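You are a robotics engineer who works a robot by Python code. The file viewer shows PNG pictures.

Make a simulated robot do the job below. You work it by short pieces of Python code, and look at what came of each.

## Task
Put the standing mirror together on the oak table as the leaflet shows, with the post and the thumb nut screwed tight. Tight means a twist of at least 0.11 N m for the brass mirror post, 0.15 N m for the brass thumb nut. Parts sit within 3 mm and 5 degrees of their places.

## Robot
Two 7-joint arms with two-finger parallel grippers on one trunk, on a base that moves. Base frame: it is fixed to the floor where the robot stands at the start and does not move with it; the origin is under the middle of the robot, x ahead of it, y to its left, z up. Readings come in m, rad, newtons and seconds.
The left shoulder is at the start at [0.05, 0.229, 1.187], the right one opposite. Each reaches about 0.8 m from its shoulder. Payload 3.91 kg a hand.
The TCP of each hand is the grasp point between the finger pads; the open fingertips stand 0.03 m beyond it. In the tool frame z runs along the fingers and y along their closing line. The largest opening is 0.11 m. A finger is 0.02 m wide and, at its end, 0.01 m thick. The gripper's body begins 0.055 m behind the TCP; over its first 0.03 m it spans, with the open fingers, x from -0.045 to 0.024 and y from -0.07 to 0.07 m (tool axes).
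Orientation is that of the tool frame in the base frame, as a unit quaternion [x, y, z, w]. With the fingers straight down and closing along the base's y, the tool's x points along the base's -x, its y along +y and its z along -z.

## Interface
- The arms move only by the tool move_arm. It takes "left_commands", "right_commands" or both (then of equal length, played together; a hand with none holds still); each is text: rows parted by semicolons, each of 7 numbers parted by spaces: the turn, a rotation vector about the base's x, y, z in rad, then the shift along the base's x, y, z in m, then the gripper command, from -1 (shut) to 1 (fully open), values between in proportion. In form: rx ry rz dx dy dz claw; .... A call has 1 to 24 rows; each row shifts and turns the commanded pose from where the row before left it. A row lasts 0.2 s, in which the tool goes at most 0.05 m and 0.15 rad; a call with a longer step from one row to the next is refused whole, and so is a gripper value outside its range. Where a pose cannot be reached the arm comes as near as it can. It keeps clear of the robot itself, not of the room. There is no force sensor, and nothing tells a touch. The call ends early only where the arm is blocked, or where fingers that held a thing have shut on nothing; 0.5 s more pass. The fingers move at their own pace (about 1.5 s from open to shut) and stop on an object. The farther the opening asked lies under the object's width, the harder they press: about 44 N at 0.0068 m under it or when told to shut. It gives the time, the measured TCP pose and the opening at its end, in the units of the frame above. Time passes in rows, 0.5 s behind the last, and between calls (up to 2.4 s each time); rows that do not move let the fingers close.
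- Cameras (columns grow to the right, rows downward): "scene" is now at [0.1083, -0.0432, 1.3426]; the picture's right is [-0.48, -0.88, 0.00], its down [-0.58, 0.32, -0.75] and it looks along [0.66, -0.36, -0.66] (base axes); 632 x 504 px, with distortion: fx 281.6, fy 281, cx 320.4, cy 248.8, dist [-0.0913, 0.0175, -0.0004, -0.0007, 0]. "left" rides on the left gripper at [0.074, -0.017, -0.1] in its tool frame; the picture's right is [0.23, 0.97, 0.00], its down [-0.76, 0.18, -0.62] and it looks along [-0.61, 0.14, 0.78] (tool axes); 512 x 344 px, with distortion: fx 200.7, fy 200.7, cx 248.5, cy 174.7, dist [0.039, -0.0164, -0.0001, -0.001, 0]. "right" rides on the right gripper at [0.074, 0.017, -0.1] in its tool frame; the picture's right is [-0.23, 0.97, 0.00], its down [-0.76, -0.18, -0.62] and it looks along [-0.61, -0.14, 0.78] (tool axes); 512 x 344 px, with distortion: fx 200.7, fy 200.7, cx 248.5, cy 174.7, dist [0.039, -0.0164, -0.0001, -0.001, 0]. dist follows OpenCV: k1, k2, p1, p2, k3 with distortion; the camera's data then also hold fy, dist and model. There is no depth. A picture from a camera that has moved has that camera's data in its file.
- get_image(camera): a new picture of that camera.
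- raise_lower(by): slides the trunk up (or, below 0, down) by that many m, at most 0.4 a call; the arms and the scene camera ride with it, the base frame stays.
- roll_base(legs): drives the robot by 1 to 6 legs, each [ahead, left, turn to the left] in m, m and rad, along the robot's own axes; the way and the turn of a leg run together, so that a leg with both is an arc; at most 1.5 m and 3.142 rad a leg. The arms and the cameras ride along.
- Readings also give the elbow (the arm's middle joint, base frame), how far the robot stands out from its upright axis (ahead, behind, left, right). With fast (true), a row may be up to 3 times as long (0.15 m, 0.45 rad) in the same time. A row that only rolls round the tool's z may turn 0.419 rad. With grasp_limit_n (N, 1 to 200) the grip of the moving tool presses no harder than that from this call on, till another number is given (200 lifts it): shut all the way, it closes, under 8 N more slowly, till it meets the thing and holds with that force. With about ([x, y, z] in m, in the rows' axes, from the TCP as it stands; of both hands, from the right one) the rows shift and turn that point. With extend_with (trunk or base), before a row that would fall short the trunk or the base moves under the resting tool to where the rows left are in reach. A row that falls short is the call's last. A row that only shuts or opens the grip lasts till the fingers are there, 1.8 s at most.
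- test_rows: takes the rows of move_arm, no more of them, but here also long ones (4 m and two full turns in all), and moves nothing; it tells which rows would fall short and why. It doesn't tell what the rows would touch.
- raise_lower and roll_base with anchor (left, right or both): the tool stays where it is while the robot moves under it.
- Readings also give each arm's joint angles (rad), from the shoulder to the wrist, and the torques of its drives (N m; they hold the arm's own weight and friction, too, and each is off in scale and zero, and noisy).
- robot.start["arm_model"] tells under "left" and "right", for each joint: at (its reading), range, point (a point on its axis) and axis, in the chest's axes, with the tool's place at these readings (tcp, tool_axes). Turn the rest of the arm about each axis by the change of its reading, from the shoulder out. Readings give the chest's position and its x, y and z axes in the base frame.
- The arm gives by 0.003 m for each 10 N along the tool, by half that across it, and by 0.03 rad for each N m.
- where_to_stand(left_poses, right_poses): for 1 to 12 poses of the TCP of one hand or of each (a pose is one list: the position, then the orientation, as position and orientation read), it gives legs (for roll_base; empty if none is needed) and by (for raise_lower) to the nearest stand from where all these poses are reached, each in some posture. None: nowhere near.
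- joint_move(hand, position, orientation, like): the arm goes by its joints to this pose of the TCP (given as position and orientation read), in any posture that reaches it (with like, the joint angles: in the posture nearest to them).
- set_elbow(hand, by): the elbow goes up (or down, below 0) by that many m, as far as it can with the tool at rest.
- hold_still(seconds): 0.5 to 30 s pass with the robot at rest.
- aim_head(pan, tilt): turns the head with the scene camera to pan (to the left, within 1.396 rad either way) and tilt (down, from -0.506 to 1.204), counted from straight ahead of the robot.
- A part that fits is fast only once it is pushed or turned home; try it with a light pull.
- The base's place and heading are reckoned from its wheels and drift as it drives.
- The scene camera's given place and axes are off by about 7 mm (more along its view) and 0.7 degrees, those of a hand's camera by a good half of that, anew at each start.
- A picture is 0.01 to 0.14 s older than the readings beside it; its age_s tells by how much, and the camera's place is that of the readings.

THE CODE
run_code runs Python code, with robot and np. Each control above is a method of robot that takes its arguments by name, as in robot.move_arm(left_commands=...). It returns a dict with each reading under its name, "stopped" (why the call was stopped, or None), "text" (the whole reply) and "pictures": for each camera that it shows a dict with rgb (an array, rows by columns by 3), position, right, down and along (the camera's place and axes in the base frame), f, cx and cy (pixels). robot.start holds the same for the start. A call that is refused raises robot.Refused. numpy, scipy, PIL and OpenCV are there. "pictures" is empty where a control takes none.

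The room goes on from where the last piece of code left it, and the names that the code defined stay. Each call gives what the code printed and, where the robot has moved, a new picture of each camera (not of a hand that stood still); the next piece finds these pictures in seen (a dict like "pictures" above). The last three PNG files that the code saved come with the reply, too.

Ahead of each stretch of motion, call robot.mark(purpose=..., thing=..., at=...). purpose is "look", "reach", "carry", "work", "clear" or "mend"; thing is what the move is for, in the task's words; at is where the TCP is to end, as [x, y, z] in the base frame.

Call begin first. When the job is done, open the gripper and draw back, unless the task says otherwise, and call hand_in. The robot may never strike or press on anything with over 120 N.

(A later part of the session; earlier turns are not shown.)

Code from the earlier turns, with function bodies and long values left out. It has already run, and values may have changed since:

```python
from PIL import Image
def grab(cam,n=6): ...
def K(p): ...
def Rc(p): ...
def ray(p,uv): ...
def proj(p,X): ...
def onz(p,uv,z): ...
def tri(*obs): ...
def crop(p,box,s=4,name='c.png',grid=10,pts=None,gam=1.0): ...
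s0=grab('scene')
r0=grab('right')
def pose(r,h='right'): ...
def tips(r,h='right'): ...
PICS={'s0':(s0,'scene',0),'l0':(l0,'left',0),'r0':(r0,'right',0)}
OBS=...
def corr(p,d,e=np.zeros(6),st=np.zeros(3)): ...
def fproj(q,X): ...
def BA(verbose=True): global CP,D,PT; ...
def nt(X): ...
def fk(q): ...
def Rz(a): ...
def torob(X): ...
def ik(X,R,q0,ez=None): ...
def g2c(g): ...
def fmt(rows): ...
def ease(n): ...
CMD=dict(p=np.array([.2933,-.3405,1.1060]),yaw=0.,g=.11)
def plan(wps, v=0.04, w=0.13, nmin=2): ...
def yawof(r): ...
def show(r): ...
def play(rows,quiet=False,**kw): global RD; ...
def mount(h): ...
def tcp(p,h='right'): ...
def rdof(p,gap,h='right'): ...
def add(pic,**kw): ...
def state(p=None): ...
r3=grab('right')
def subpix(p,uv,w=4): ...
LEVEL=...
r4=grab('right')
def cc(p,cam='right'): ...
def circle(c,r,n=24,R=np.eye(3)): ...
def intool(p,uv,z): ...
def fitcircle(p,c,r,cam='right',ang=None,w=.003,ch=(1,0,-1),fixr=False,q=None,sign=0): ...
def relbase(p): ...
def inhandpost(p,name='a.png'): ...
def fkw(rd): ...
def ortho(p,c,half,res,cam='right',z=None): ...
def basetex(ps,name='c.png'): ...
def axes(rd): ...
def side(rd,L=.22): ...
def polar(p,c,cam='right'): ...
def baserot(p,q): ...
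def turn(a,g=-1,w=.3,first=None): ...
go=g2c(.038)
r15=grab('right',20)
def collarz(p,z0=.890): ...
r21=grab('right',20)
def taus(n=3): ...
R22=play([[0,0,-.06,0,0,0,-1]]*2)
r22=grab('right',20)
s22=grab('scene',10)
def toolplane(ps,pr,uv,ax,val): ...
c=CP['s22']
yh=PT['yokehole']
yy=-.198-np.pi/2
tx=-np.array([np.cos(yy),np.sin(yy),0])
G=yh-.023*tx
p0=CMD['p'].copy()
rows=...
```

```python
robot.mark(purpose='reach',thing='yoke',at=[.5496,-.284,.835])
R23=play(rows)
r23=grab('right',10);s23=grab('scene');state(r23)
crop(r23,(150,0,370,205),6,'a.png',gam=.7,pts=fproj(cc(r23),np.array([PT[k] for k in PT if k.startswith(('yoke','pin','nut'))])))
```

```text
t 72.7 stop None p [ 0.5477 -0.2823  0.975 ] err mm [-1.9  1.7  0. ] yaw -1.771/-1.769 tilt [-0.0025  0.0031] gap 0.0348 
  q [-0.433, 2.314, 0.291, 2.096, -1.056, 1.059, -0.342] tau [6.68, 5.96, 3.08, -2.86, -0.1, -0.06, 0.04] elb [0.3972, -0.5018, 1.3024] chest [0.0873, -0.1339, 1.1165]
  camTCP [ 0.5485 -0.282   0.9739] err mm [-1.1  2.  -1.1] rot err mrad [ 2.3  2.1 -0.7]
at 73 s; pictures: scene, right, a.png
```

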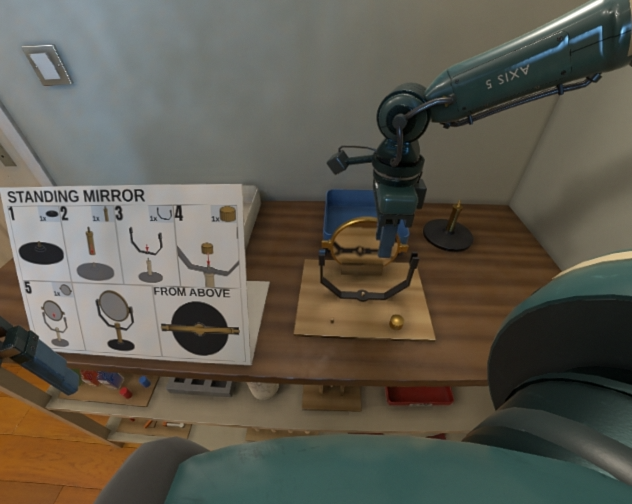

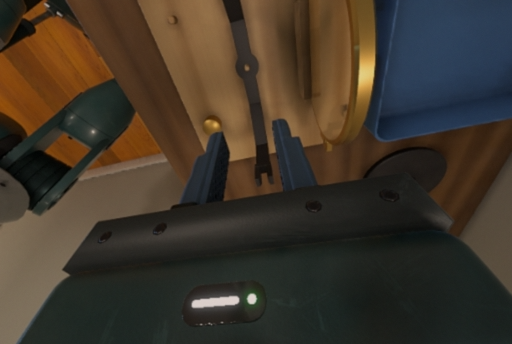

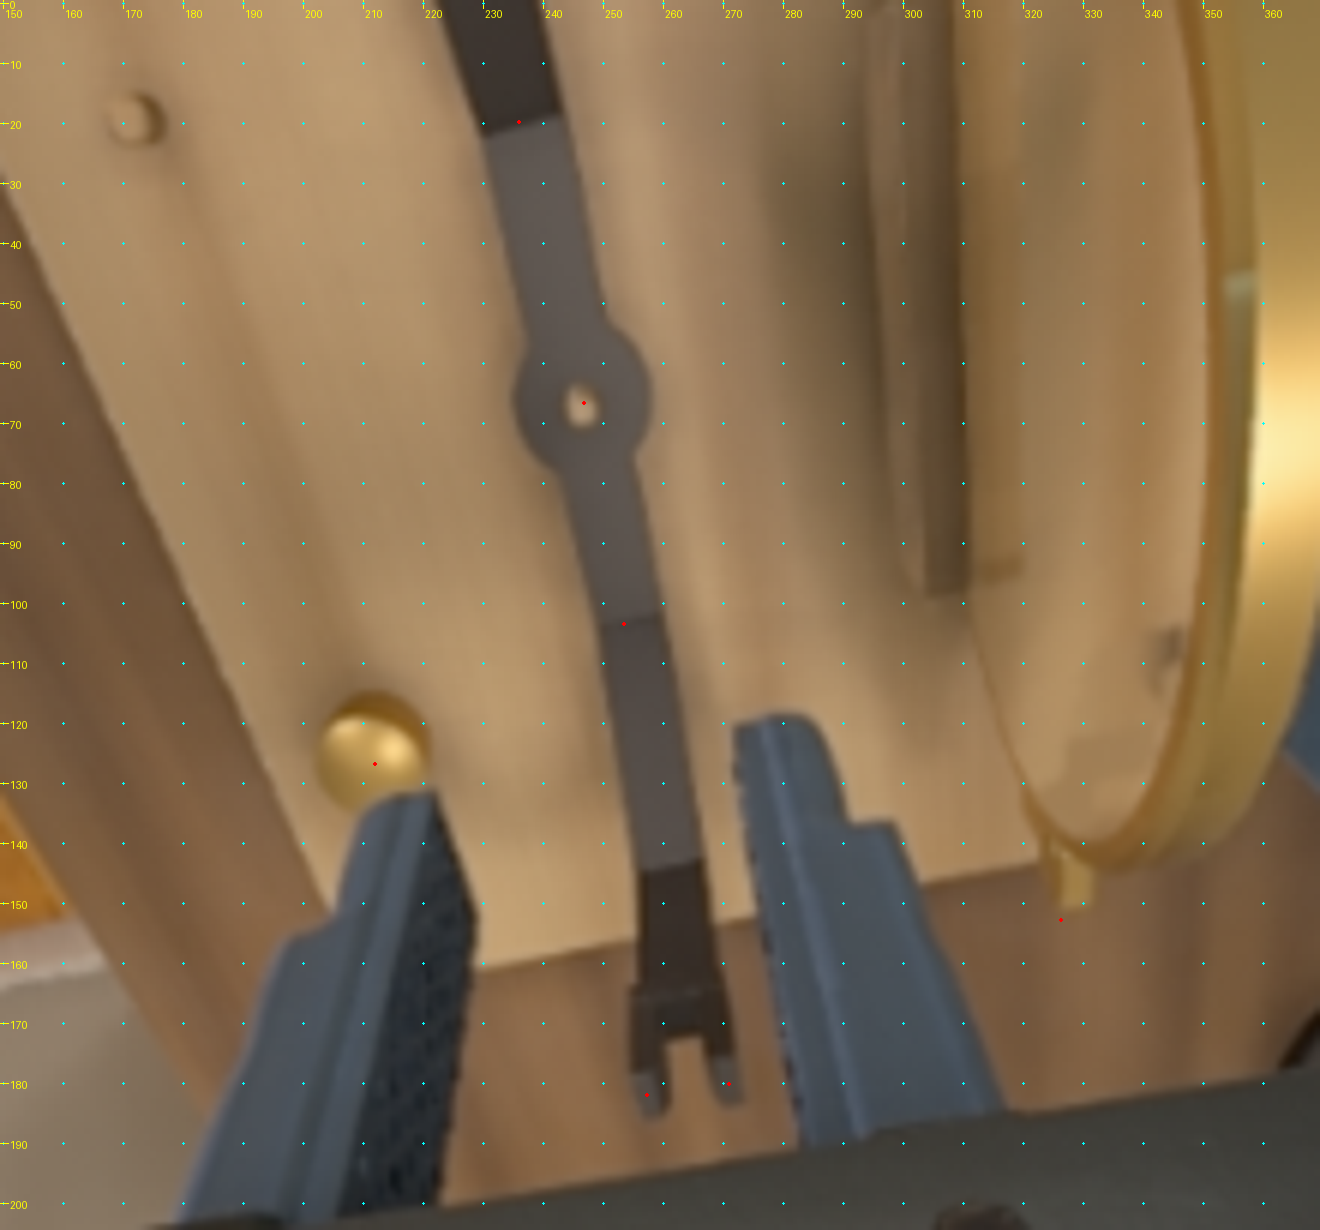

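```python
R24=play(plan([((G[0]+.0008,G[1]-.0012,.868),yy,.03)],v=.025))
r24=grab('right',10);s24=grab('scene');t,R=state(r24)
crop(r24,(150,0,370,205),6,'a.png',gam=.7,pts=fproj(cc(r24),np.array([PT[k] for k in PT if k.startswith(('yoke','pin','nut'))])))
crop(s24,(300,170,440,320),8,'b.png',gam=.7)
print({k:(R.T@(PT[k]-t)).round(4) for k in('yokehole','yokeLtop','yokeRtop')})
```

```text
t 74.3 stop None p [ 0.5485 -0.2823  0.8663] err mm [-1.9  2.9 -1.7] yaw -1.771/-1.769 tilt [-0.0025  0.0031] gap 0.0318 
  q [-0.763, 2.316, 0.29, 2.086, -1.321, 0.815, -0.192] tau [7.24, 5.25, 2.9, -1.82, -0.09, -0.06, 0.04] elb [0.4479, -0.4828, 1.2571] chest [0.0869, -0.1336, 1.1165]
  camTCP [ 0.5495 -0.2838  0.8656] err mm [-1.   1.3 -2.4] rot err mrad [ 2.9  3.8 -3.1]
{'yokehole': array([0.0228, 0.0004, 0.0549]), 'yokeLtop': array([ 0.105 , -0.0075, -0.0592]), 'yokeRtop': array([-0.0585, -0.007 , -0.0595])}
at 74 s; pictures: scene, right, a.png, b.png
```

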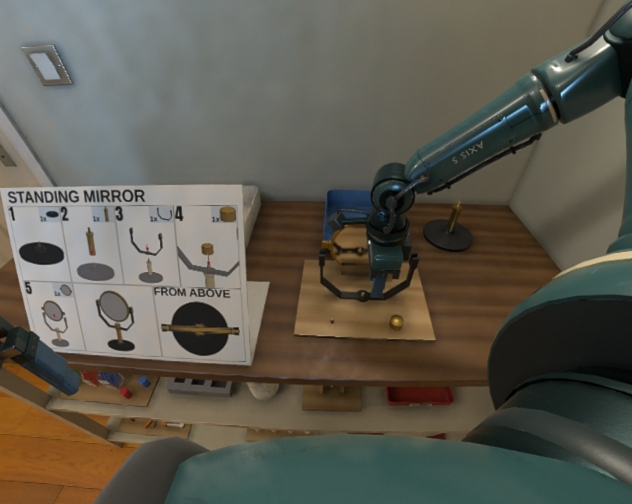

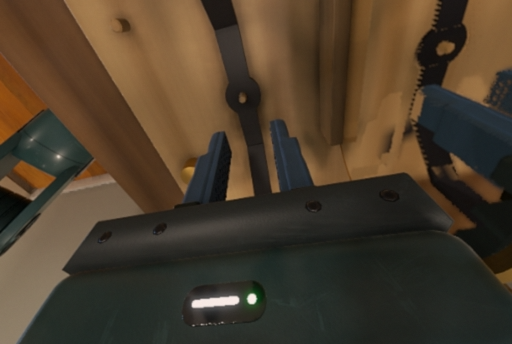

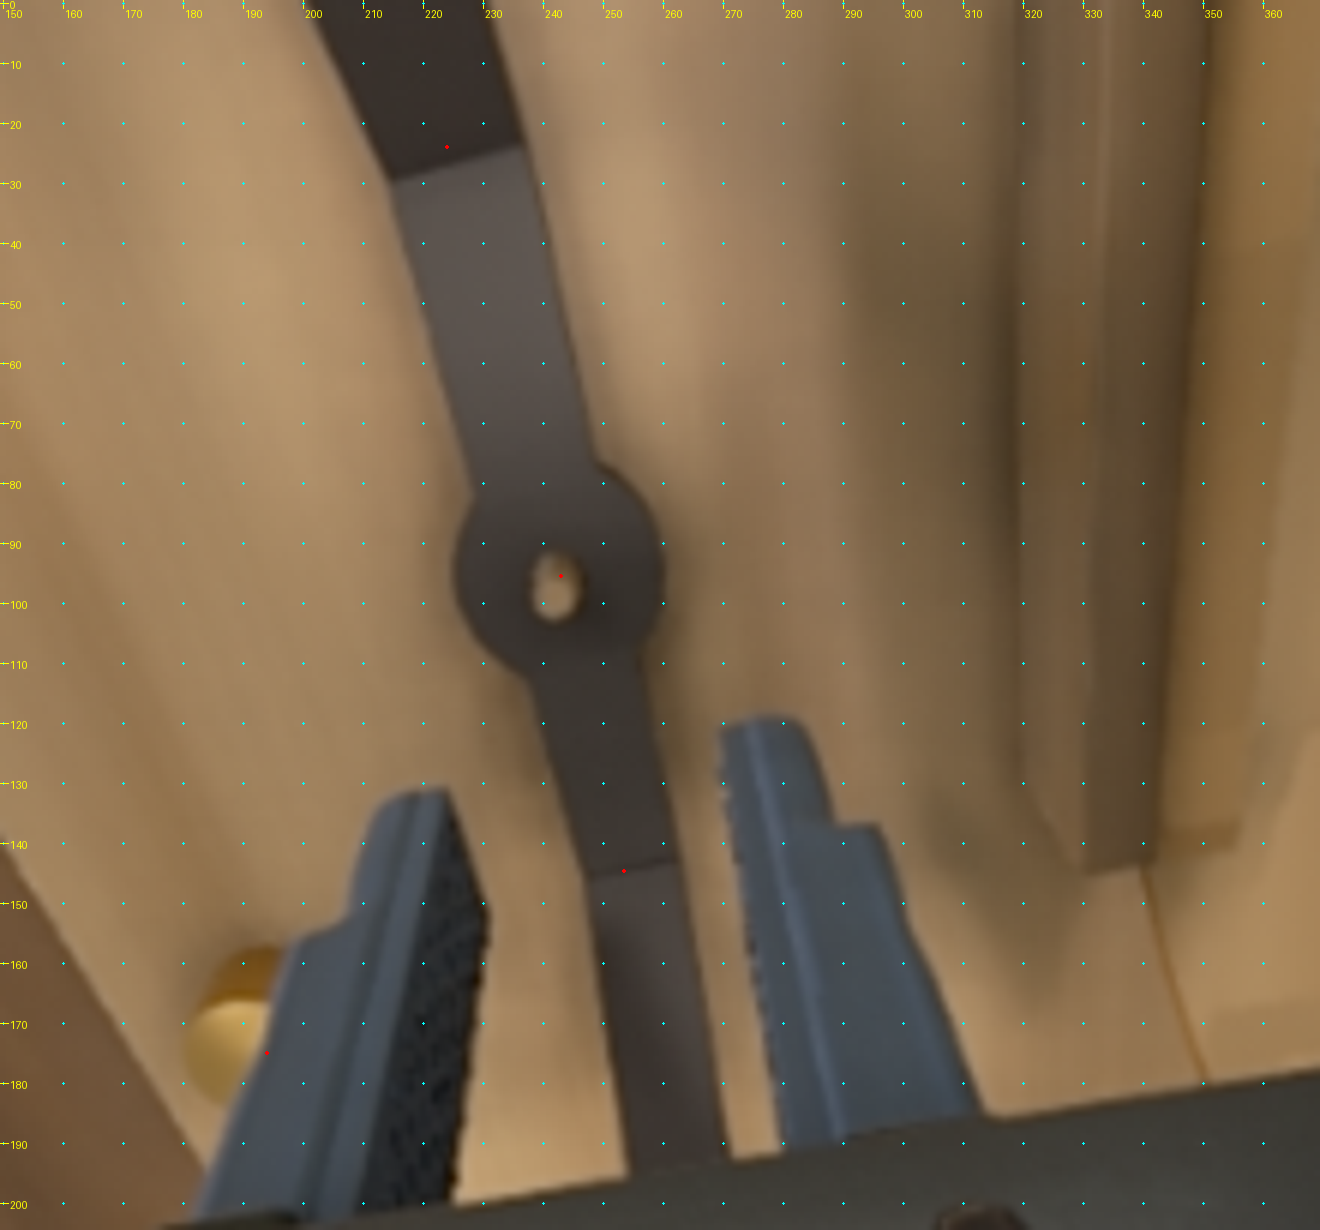

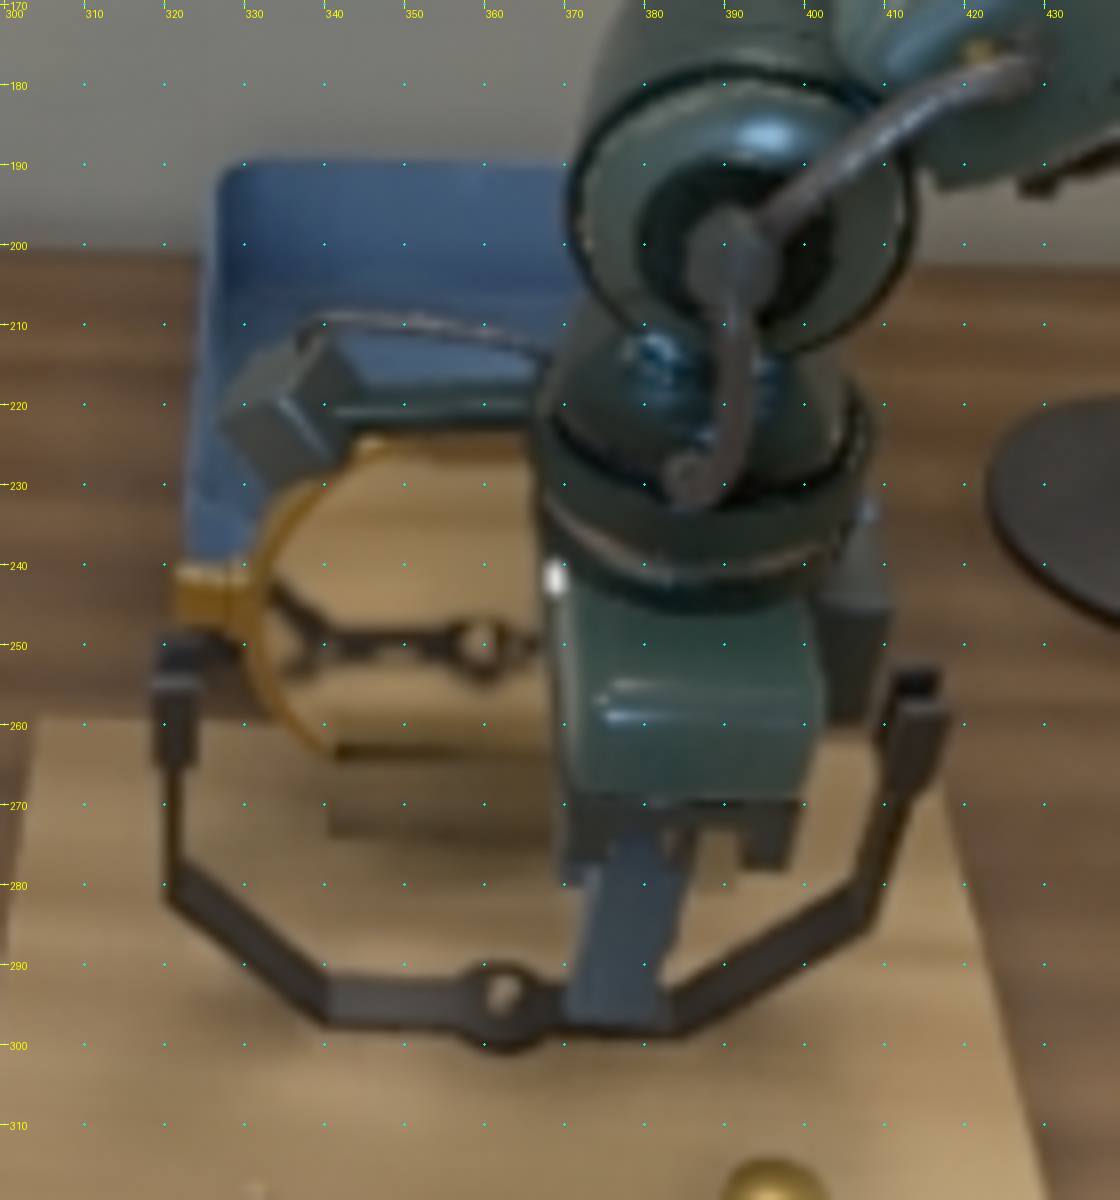

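```python
PICS.update(r23=(r23,'right',1),r24=(r24,'right',1))
add('r23',yokehole=(246.5,66.3),yokeLb=(236.8,20.2),yokeRb=(254.4,102.8),yokeRtop=(257.5,181.8),yokeRtop2=(270.6,179.5),pinR=(329,150.8))
add('r24',yokehole=(242.5,95.3),yokeLb=(225.7,26.5),yokeRb=(254.7,144.2))
BA(False)
for k in('yokehole','yokeLb','yokeRb','yokeRtop','yokeRtop2','yokeLtop','yokeLtop2','pinL','pinR','matFL','nut'): print(k,PT[k].round(4))
print((CP['r24']['position']-cc(r24)['position'])*1000,D['right']*1000)
for z in(.055,.057): print([intool(r24,uv,z) for uv in((214.5,29.5),(237,23.5),(247.3,145.7),(262,142.7),(225,95.3),(260,95.3))])
crop(r24,(380,0,512,200),6,'a.png',gam=.7)
```

```text
yokehole [ 0.5541 -0.2613  0.8099]
yokeLb [ 0.5625 -0.2185  0.8097]
yokeRb [ 0.5451 -0.3045  0.8096]
yokeRtop [ 0.5312 -0.3401  0.9248]
yokeRtop2 [ 0.5443 -0.3429  0.9248]
yokeLtop [ 0.5634 -0.1796  0.9248]
yokeLtop2 [ 0.5768 -0.1823  0.9248]
pinL [ 0.6481 -0.1913  0.8831]
pinR [ 0.6095 -0.3645  0.8831]
matFL [ 0.4872 -0.116   0.8026]
nut [ 0.4793 -0.308   0.8168]
[0.18538917 0.39389856 0.20106872] [ 0.01605363  4.90851892 -0.14575424 -6.48477603 -0.33247405 -4.43886019]
[array([ 0.0659, -0.0074,  0.055 ]), array([0.0656, 0.0073, 0.055 ]), array([-0.0208, -0.0066,  0.055 ]), array([-0.0208,  0.007 ,  0.055 ]), array([ 0.026, -0.013,  0.055]), array([0.02  , 0.0131, 0.055 ])]
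[array([ 0.0658, -0.0077,  0.057 ]), array([0.0656, 0.0072, 0.057 ]), array([-0.022 , -0.0069,  0.057 ]), array([-0.0219,  0.0069,  0.057 ]), array([ 0.0254, -0.0134,  0.057 ]), array([0.0194, 0.013 , 0.057 ])]
at 74 s; pictures: a.png
```

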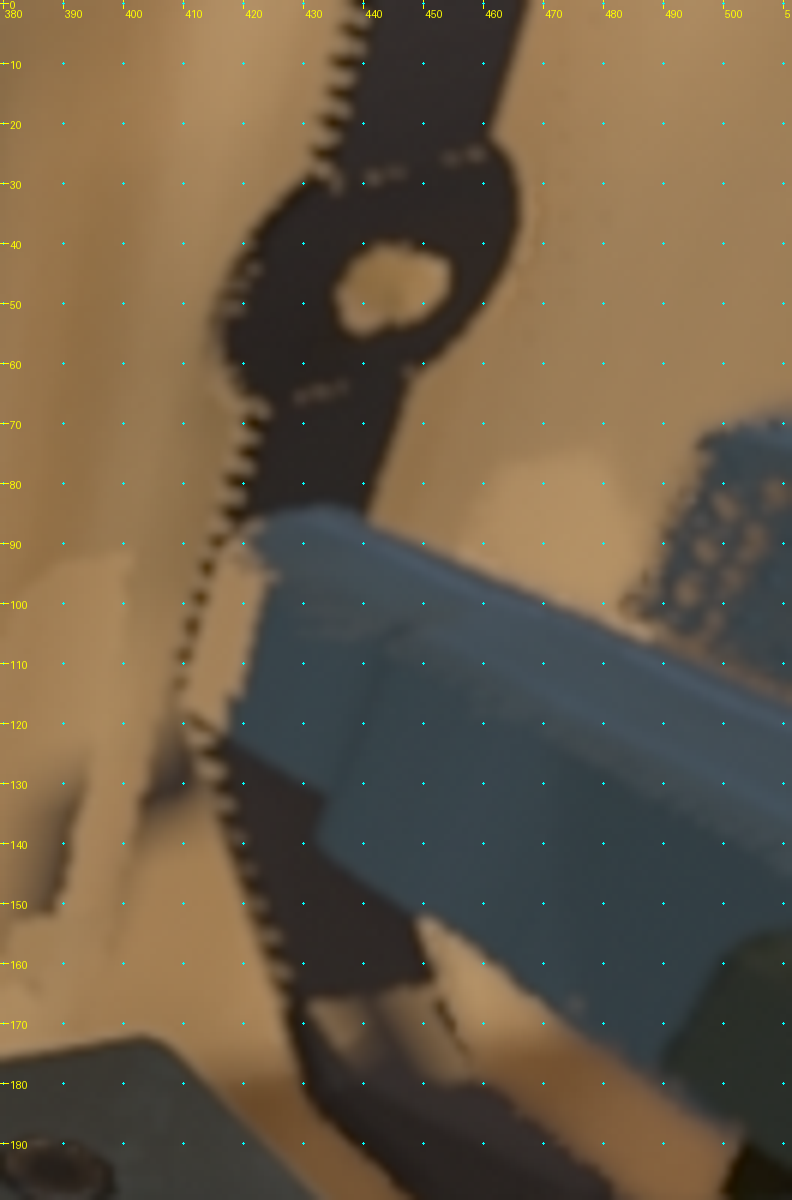

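```python
p=CMD['p']+[.0003,0,-.0315]
R25=play(plan([(p,yy,.026)],v=.012)+[[0,0,0,0,0,0,g2c(.026)],[0,0,0,0,0,0,-1]],grasp_limit_n=200)
r25=grab('right',10);s25=grab('scene');t,R=state(r25);side(R25)
crop(r25,(150,0,370,205),6,'a.png',gam=.7)
crop(s25,(300,170,440,320),8,'b.png',gam=.7)
```

```text
t 75.9 stop None p [ 0.5487 -0.283   0.8381] err mm [-2.   2.2  1.6] yaw -1.769/-1.769 tilt [ 0.0013 -0.0015] gap 0.0151 
  q [-0.859, 2.344, 0.284, 2.059, -1.386, 0.737, -0.148] tau [6.84, 5.03, 2.45, -1.44, 0.01, 0.02, 0.11] elb [0.4611, -0.4696, 1.2466] chest [0.0867, -0.1336, 1.1165]
  camTCP [ 0.55   -0.2851  0.838 ] err mm [-0.8  0.1  1.5] rot err mrad [ 0.2 -0.1  0.1]
  hand pushes N [-0.3  0.2]
at 76 s; pictures: scene, right, a.png, b.png
```

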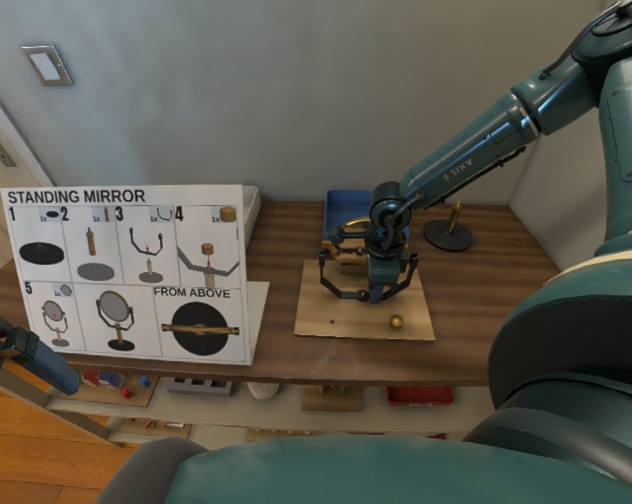

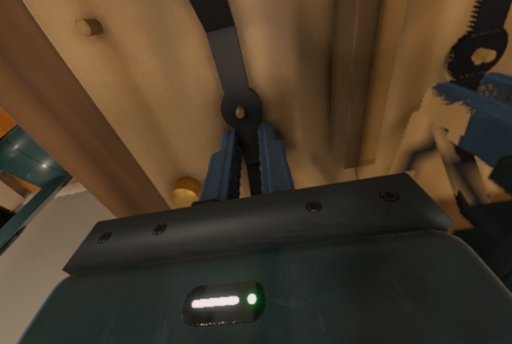

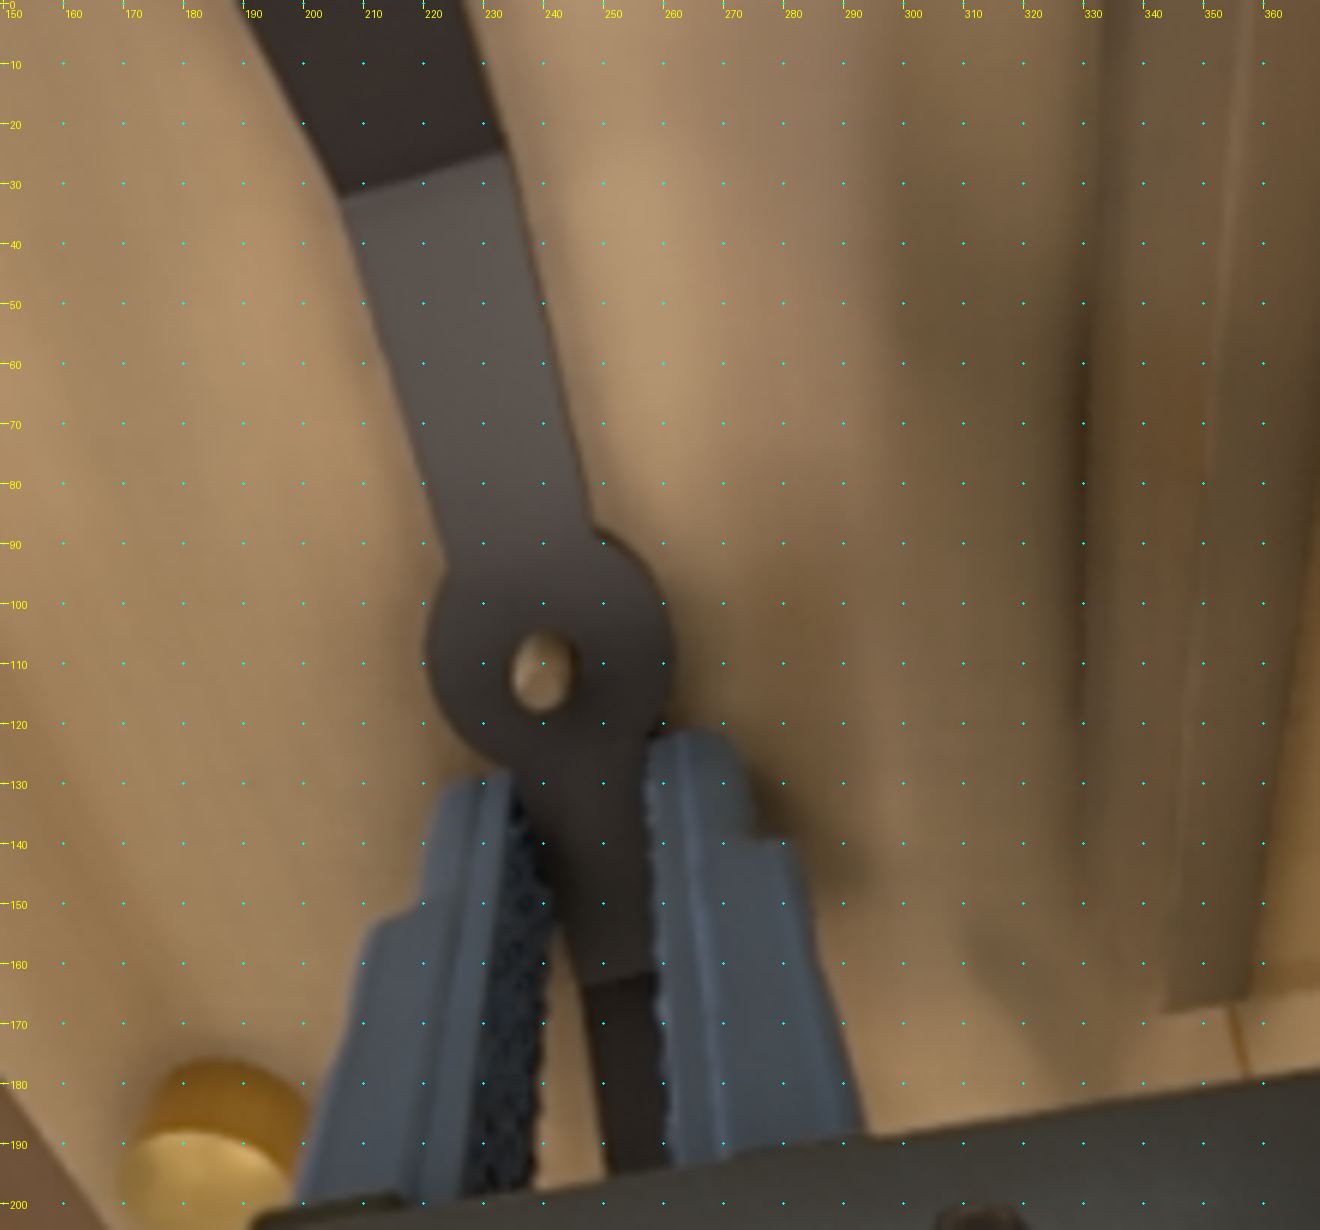

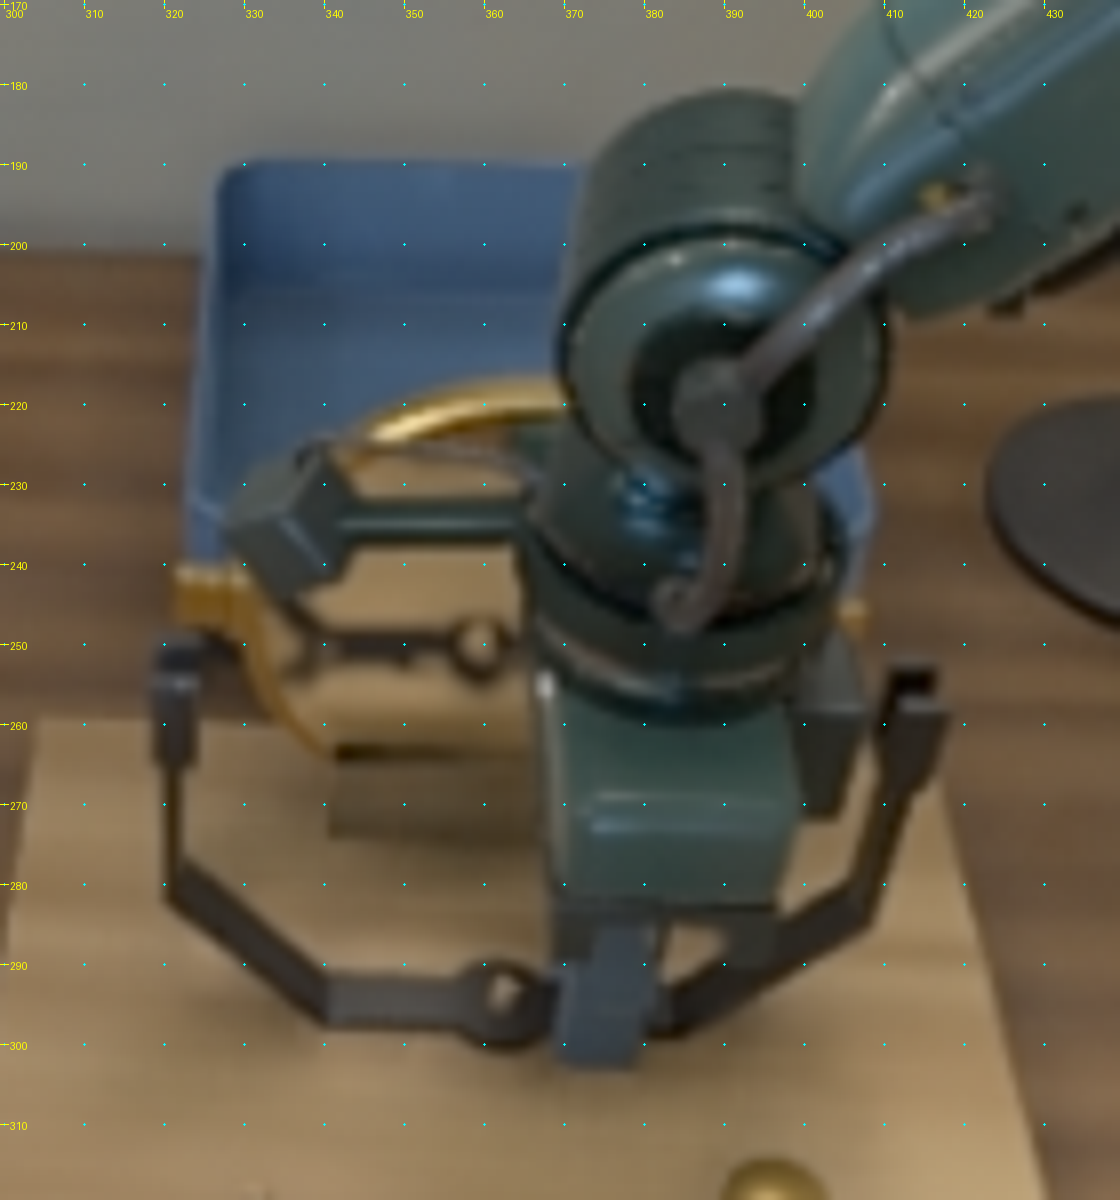

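```python
for z in(.025,.028,.031): print([intool(r25,uv,z) for uv in((206.3,32.6),(233.3,24.7),(246.5,163.7),(258,161.5),(220.7,109),(261,109),(240.5,108.7))])
print(intool(r25,(234.5,128),.03),intool(r25,(257.5,123),.03))
def cmp(ps,box,s,name,gam=.7):
    ims=[]
    for p in ps: crop(p,box,s,'/tmp/t.png',gam=gam);ims.append(np.array(Image.open('/tmp/t.png')))
    Image.fromarray(np.hstack(ims)).save(name)
cmp([s24,s25],(350,240,425,310),9,'a.png')
crop(r25,(400,0,512,200),6,'b.png',gam=.7)
crop(r25,(210,80,290,180),11,'c.png',gam=.5)
```

```text
[array([ 0.0664, -0.0075,  0.025 ]), array([0.0665, 0.007 , 0.025 ]), array([-0.0192, -0.0066,  0.025 ]), array([-0.0192,  0.0026,  0.025 ]), array([ 0.0268, -0.0128,  0.025 ]), array([0.021 , 0.0126, 0.025 ]), array([ 0.0242, -0.0002,  0.025 ])]
[array([ 0.0664, -0.008 ,  0.028 ]), array([0.0664, 0.0068, 0.028 ]), array([-0.0213, -0.0071,  0.028 ]), array([-0.0213,  0.0023,  0.028 ]), array([ 0.0258, -0.0134,  0.028 ]), array([0.0198, 0.0126, 0.028 ]), array([ 0.0231, -0.0006,  0.028 ])]
[array([ 0.0663, -0.0086,  0.031 ]), array([0.0663, 0.0066, 0.031 ]), array([-0.0234, -0.0077,  0.031 ]), array([-0.0234,  0.002 ,  0.031 ]), array([ 0.0248, -0.0141,  0.031 ]), array([0.0187, 0.0125, 0.031 ]), array([ 0.022, -0.001,  0.031])]
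[ 0.0098 -0.0086  0.03  ] [0.0098 0.0082 0.03  ]
at 76 s; pictures: a.png, b.png, c.png
```

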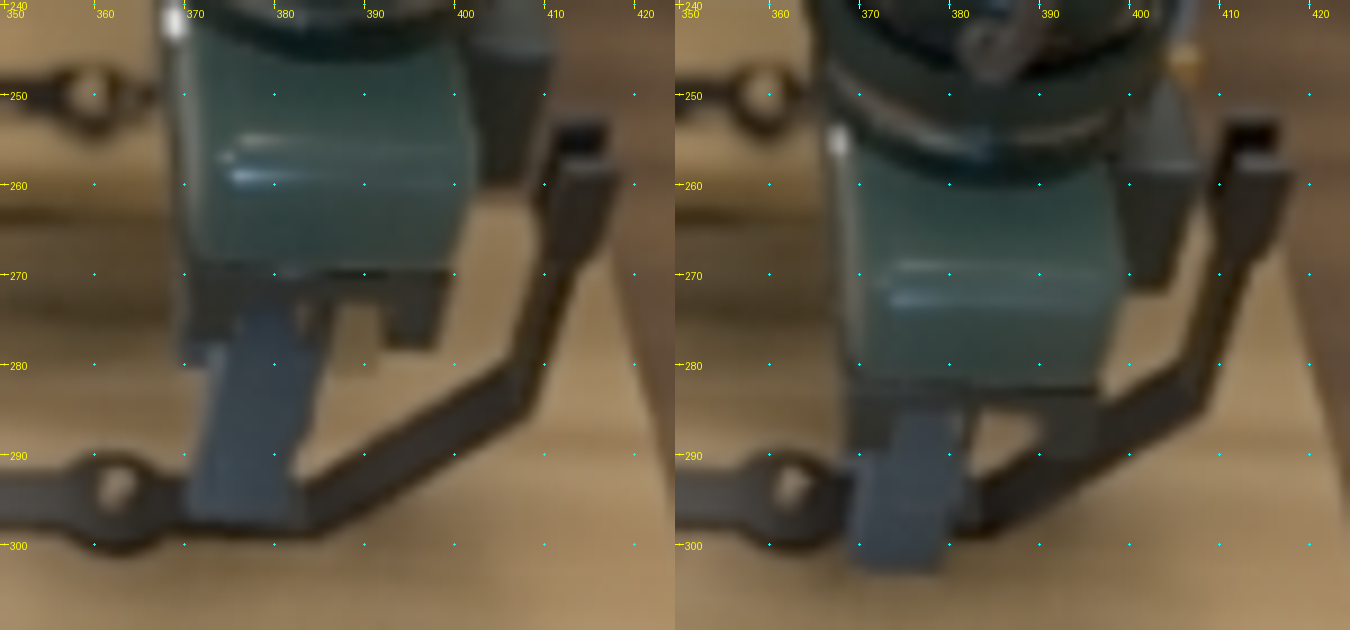

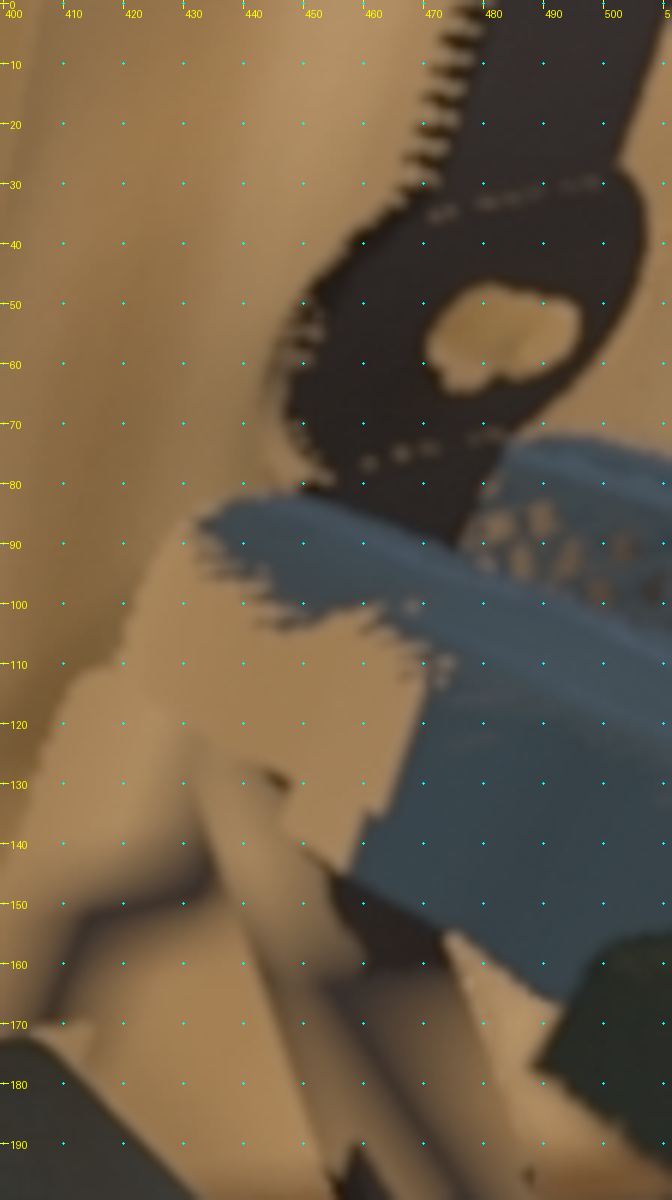

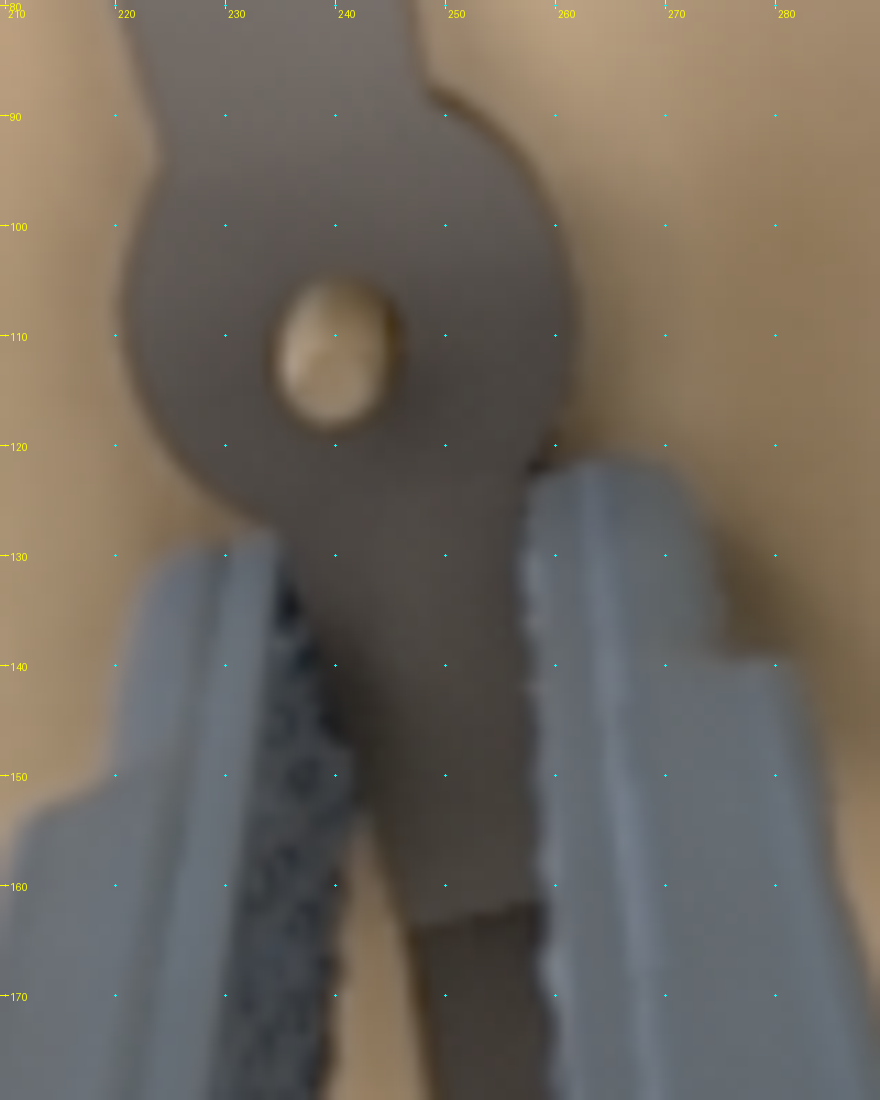

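```python
r=robot.hold_still(seconds=.5);show(r)
PICS.update(r25=(r25,'right',1))
add('r25',yokehole=(240.5,108.7),yokeLb=(219.7,28.7),yokeRb=(254.9,162.1))
crop(r25,(60,5,120,50),12,'/tmp/1.png',gam=.7,grid=5);crop(r24,(95,5,155,50),12,'/tmp/2.png',gam=.7,grid=5)
Image.fromarray(np.hstack([np.array(Image.open('/tmp/%d.png'%i)) for i in(1,2)])).save('a.png')
crop(r4,(150,155,300,200),10,'b.png',gam=.5,grid=5)
crop(r3,(205,135,300,175),14,'c.png',gam=.5,grid=5)
```

```text
t 76.4 stop None p [ 0.5487 -0.283   0.8381] err mm [-2.   2.2  1.6] yaw -1.769/-1.769 tilt [ 0.0013 -0.0015] gap 0.015 
  q [-0.859, 2.344, 0.284, 2.059, -1.386, 0.737, -0.148] tau [6.84, 4.91, 2.55, -1.56, 0.04, -0.02, 0.12] elb [0.4611, -0.4696, 1.2466] chest [0.0867, -0.1336, 1.1165]
at 76 s; pictures: scene, a.png, b.png, c.png
```

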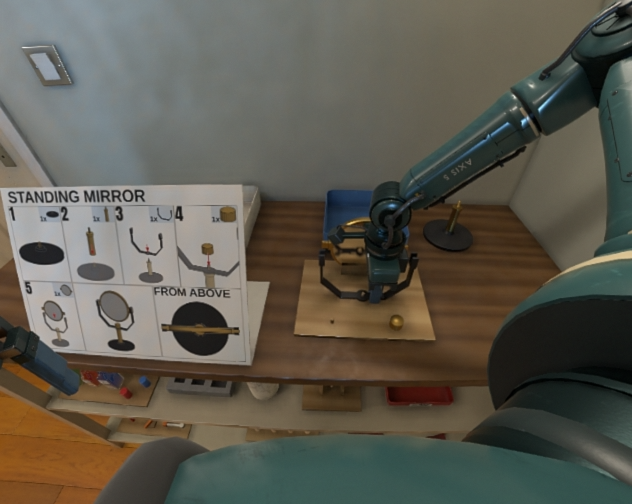

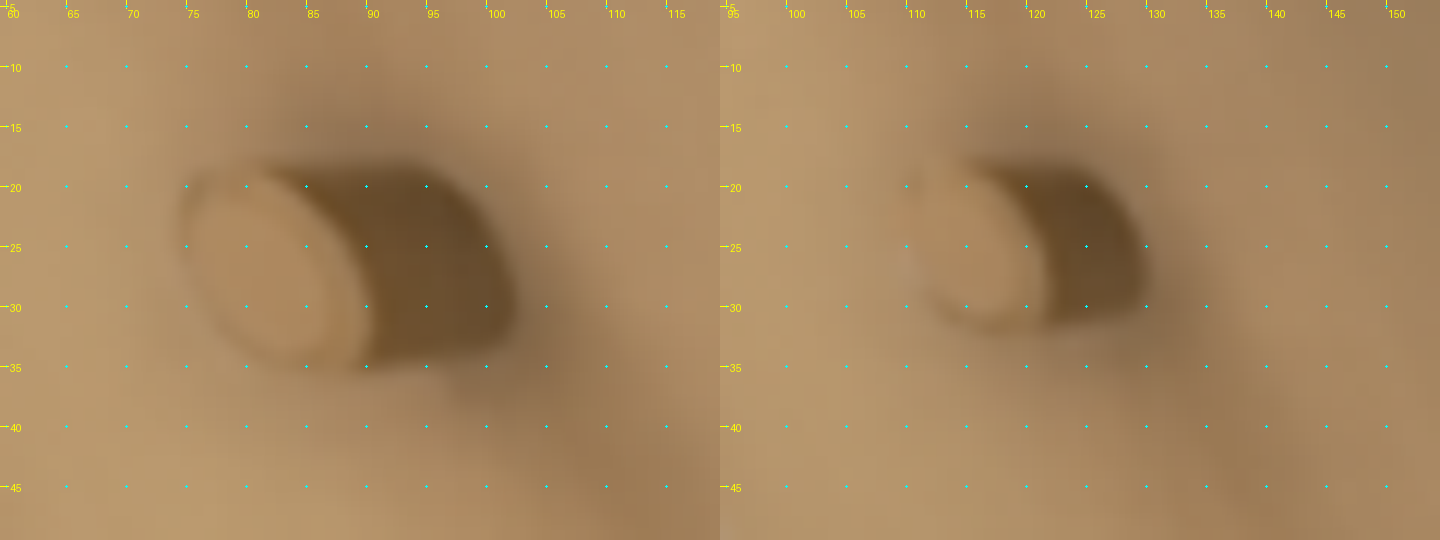

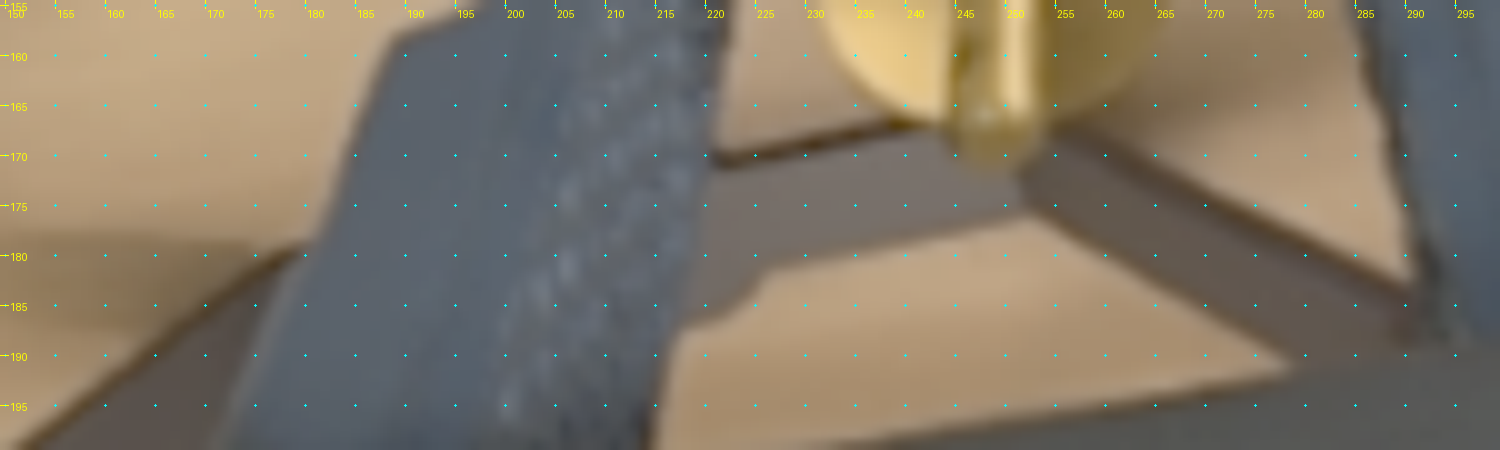

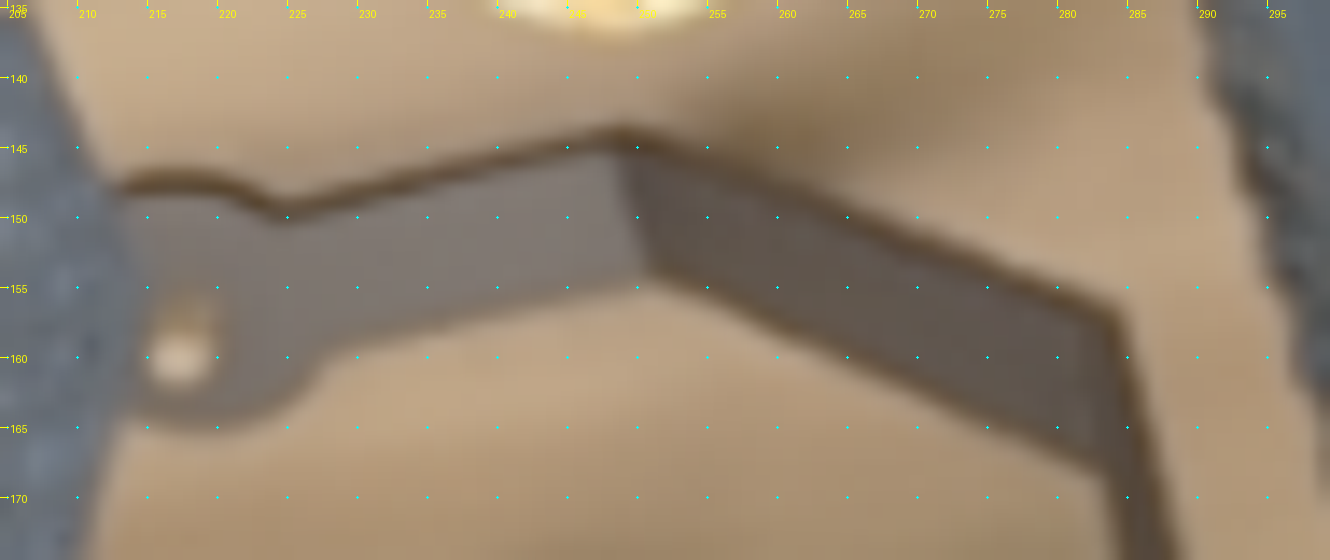

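```python
add('r25',peg=(94.7,26),holdC=(357.3,166.2));add('r24',peg=(123.6,24.7),holdC=(342,143));add('r23',peg=(173.3,19.6),holdC=(311.3,98));add('s22',peg=(332,321.3));add('s6',peg=(331,340.7))
add('r2',holdC=(217,171.5))
del OBS['holdC']['r2']
BA(False)
for k in('yokehole','yokeLb','yokeRb','peg','postflange','matFL','nut','holdC'): print(k,PT[k].round(4))
for n in('r23','r24','r25'): print(n,((CP[n]['position']-cc(PICS[n][0])['position'])*1000).round(1))
t,R=tcp(r25);X=np.array([t+R@[x,-.0075-e,.03] for x in(-.0095,.0095) for e in (0,.009)])
crop(s25,(350,275,400,310),20,'a.png',gam=.7,grid=5,pts=fproj(cc(s25,'scene'),X))
```

```text
yokehole [ 0.554  -0.2614  0.81  ]
yokeLb [ 0.5625 -0.2188  0.8097]
yokeRb [ 0.5452 -0.3048  0.8096]
peg [ 0.5016 -0.1908  0.8057]
postflange [ 0.5023 -0.1903  0.8742]
matFL [ 0.4871 -0.1161  0.8028]
nut [ 0.4793 -0.3082  0.817 ]
holdC [ 0.6116 -0.3187  0.8344]
r23 [-0.  -0.4 -0. ]
r24 [0.2 0.3 1.1]
r25 [-0.   0.9 -0.4]
at 76 s; pictures: a.png
```

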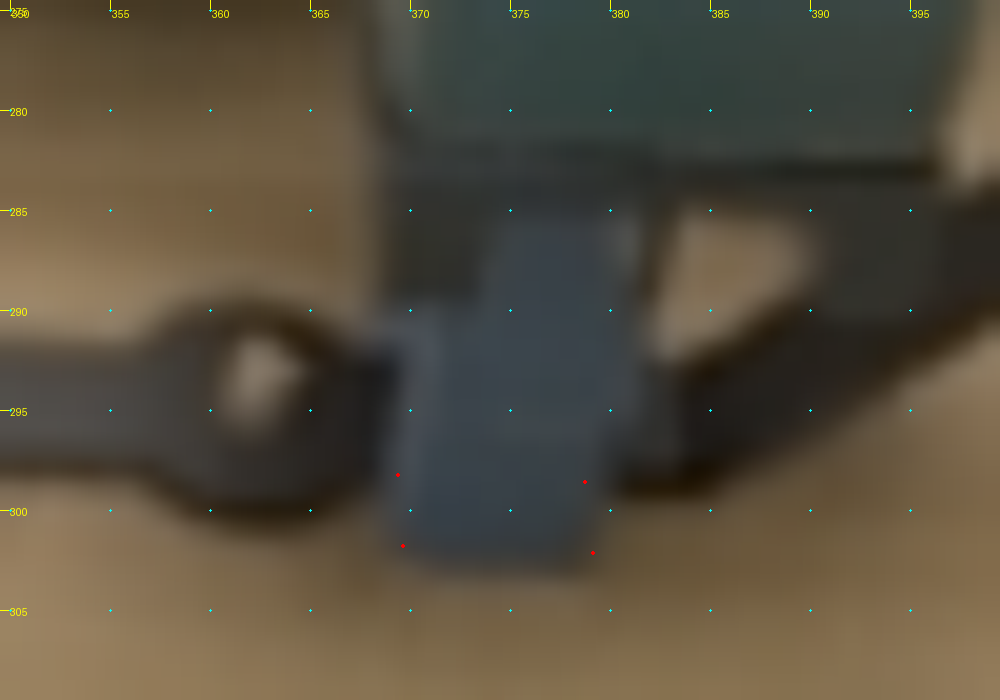

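```python
robot.mark(purpose='carry',thing='yoke',at=[.719,-.56,.92])
R26=play([[0,0,0,0,0,.002,-1]]*3)
r26=grab('right',10);s26=grab('scene');t,R=state(r26);side(R26)
cmp([r25,r26],(180,0,300,200),6,'a.png')
cmp([s25,s26],(305,220,425,320),6,'b.png')
```

```text
t 77.5 stop None p [ 0.5494 -0.2848  0.8431] err mm [-1.3  0.4  0.6] yaw -1.773/-1.769 tilt [-0.0025  0.0031] gap 0.015 
  q [-0.843, 2.335, 0.284, 2.061, -1.37, 0.75, -0.164] tau [7.68, 5.33, 2.97, -1.97, -0.24, 0.15, 0.14] elb [0.4589, -0.4697, 1.2504] chest [0.0869, -0.1335, 1.1165]
  camTCP [ 0.5512 -0.2855  0.8425] err mm [ 0.4 -0.3 -0. ] rot err mrad [4.1 2.3 0.1]
  hand pushes N [ 1.1 -0.9]
at 77 s; pictures: scene, right, a.png, t.png, b.png
```

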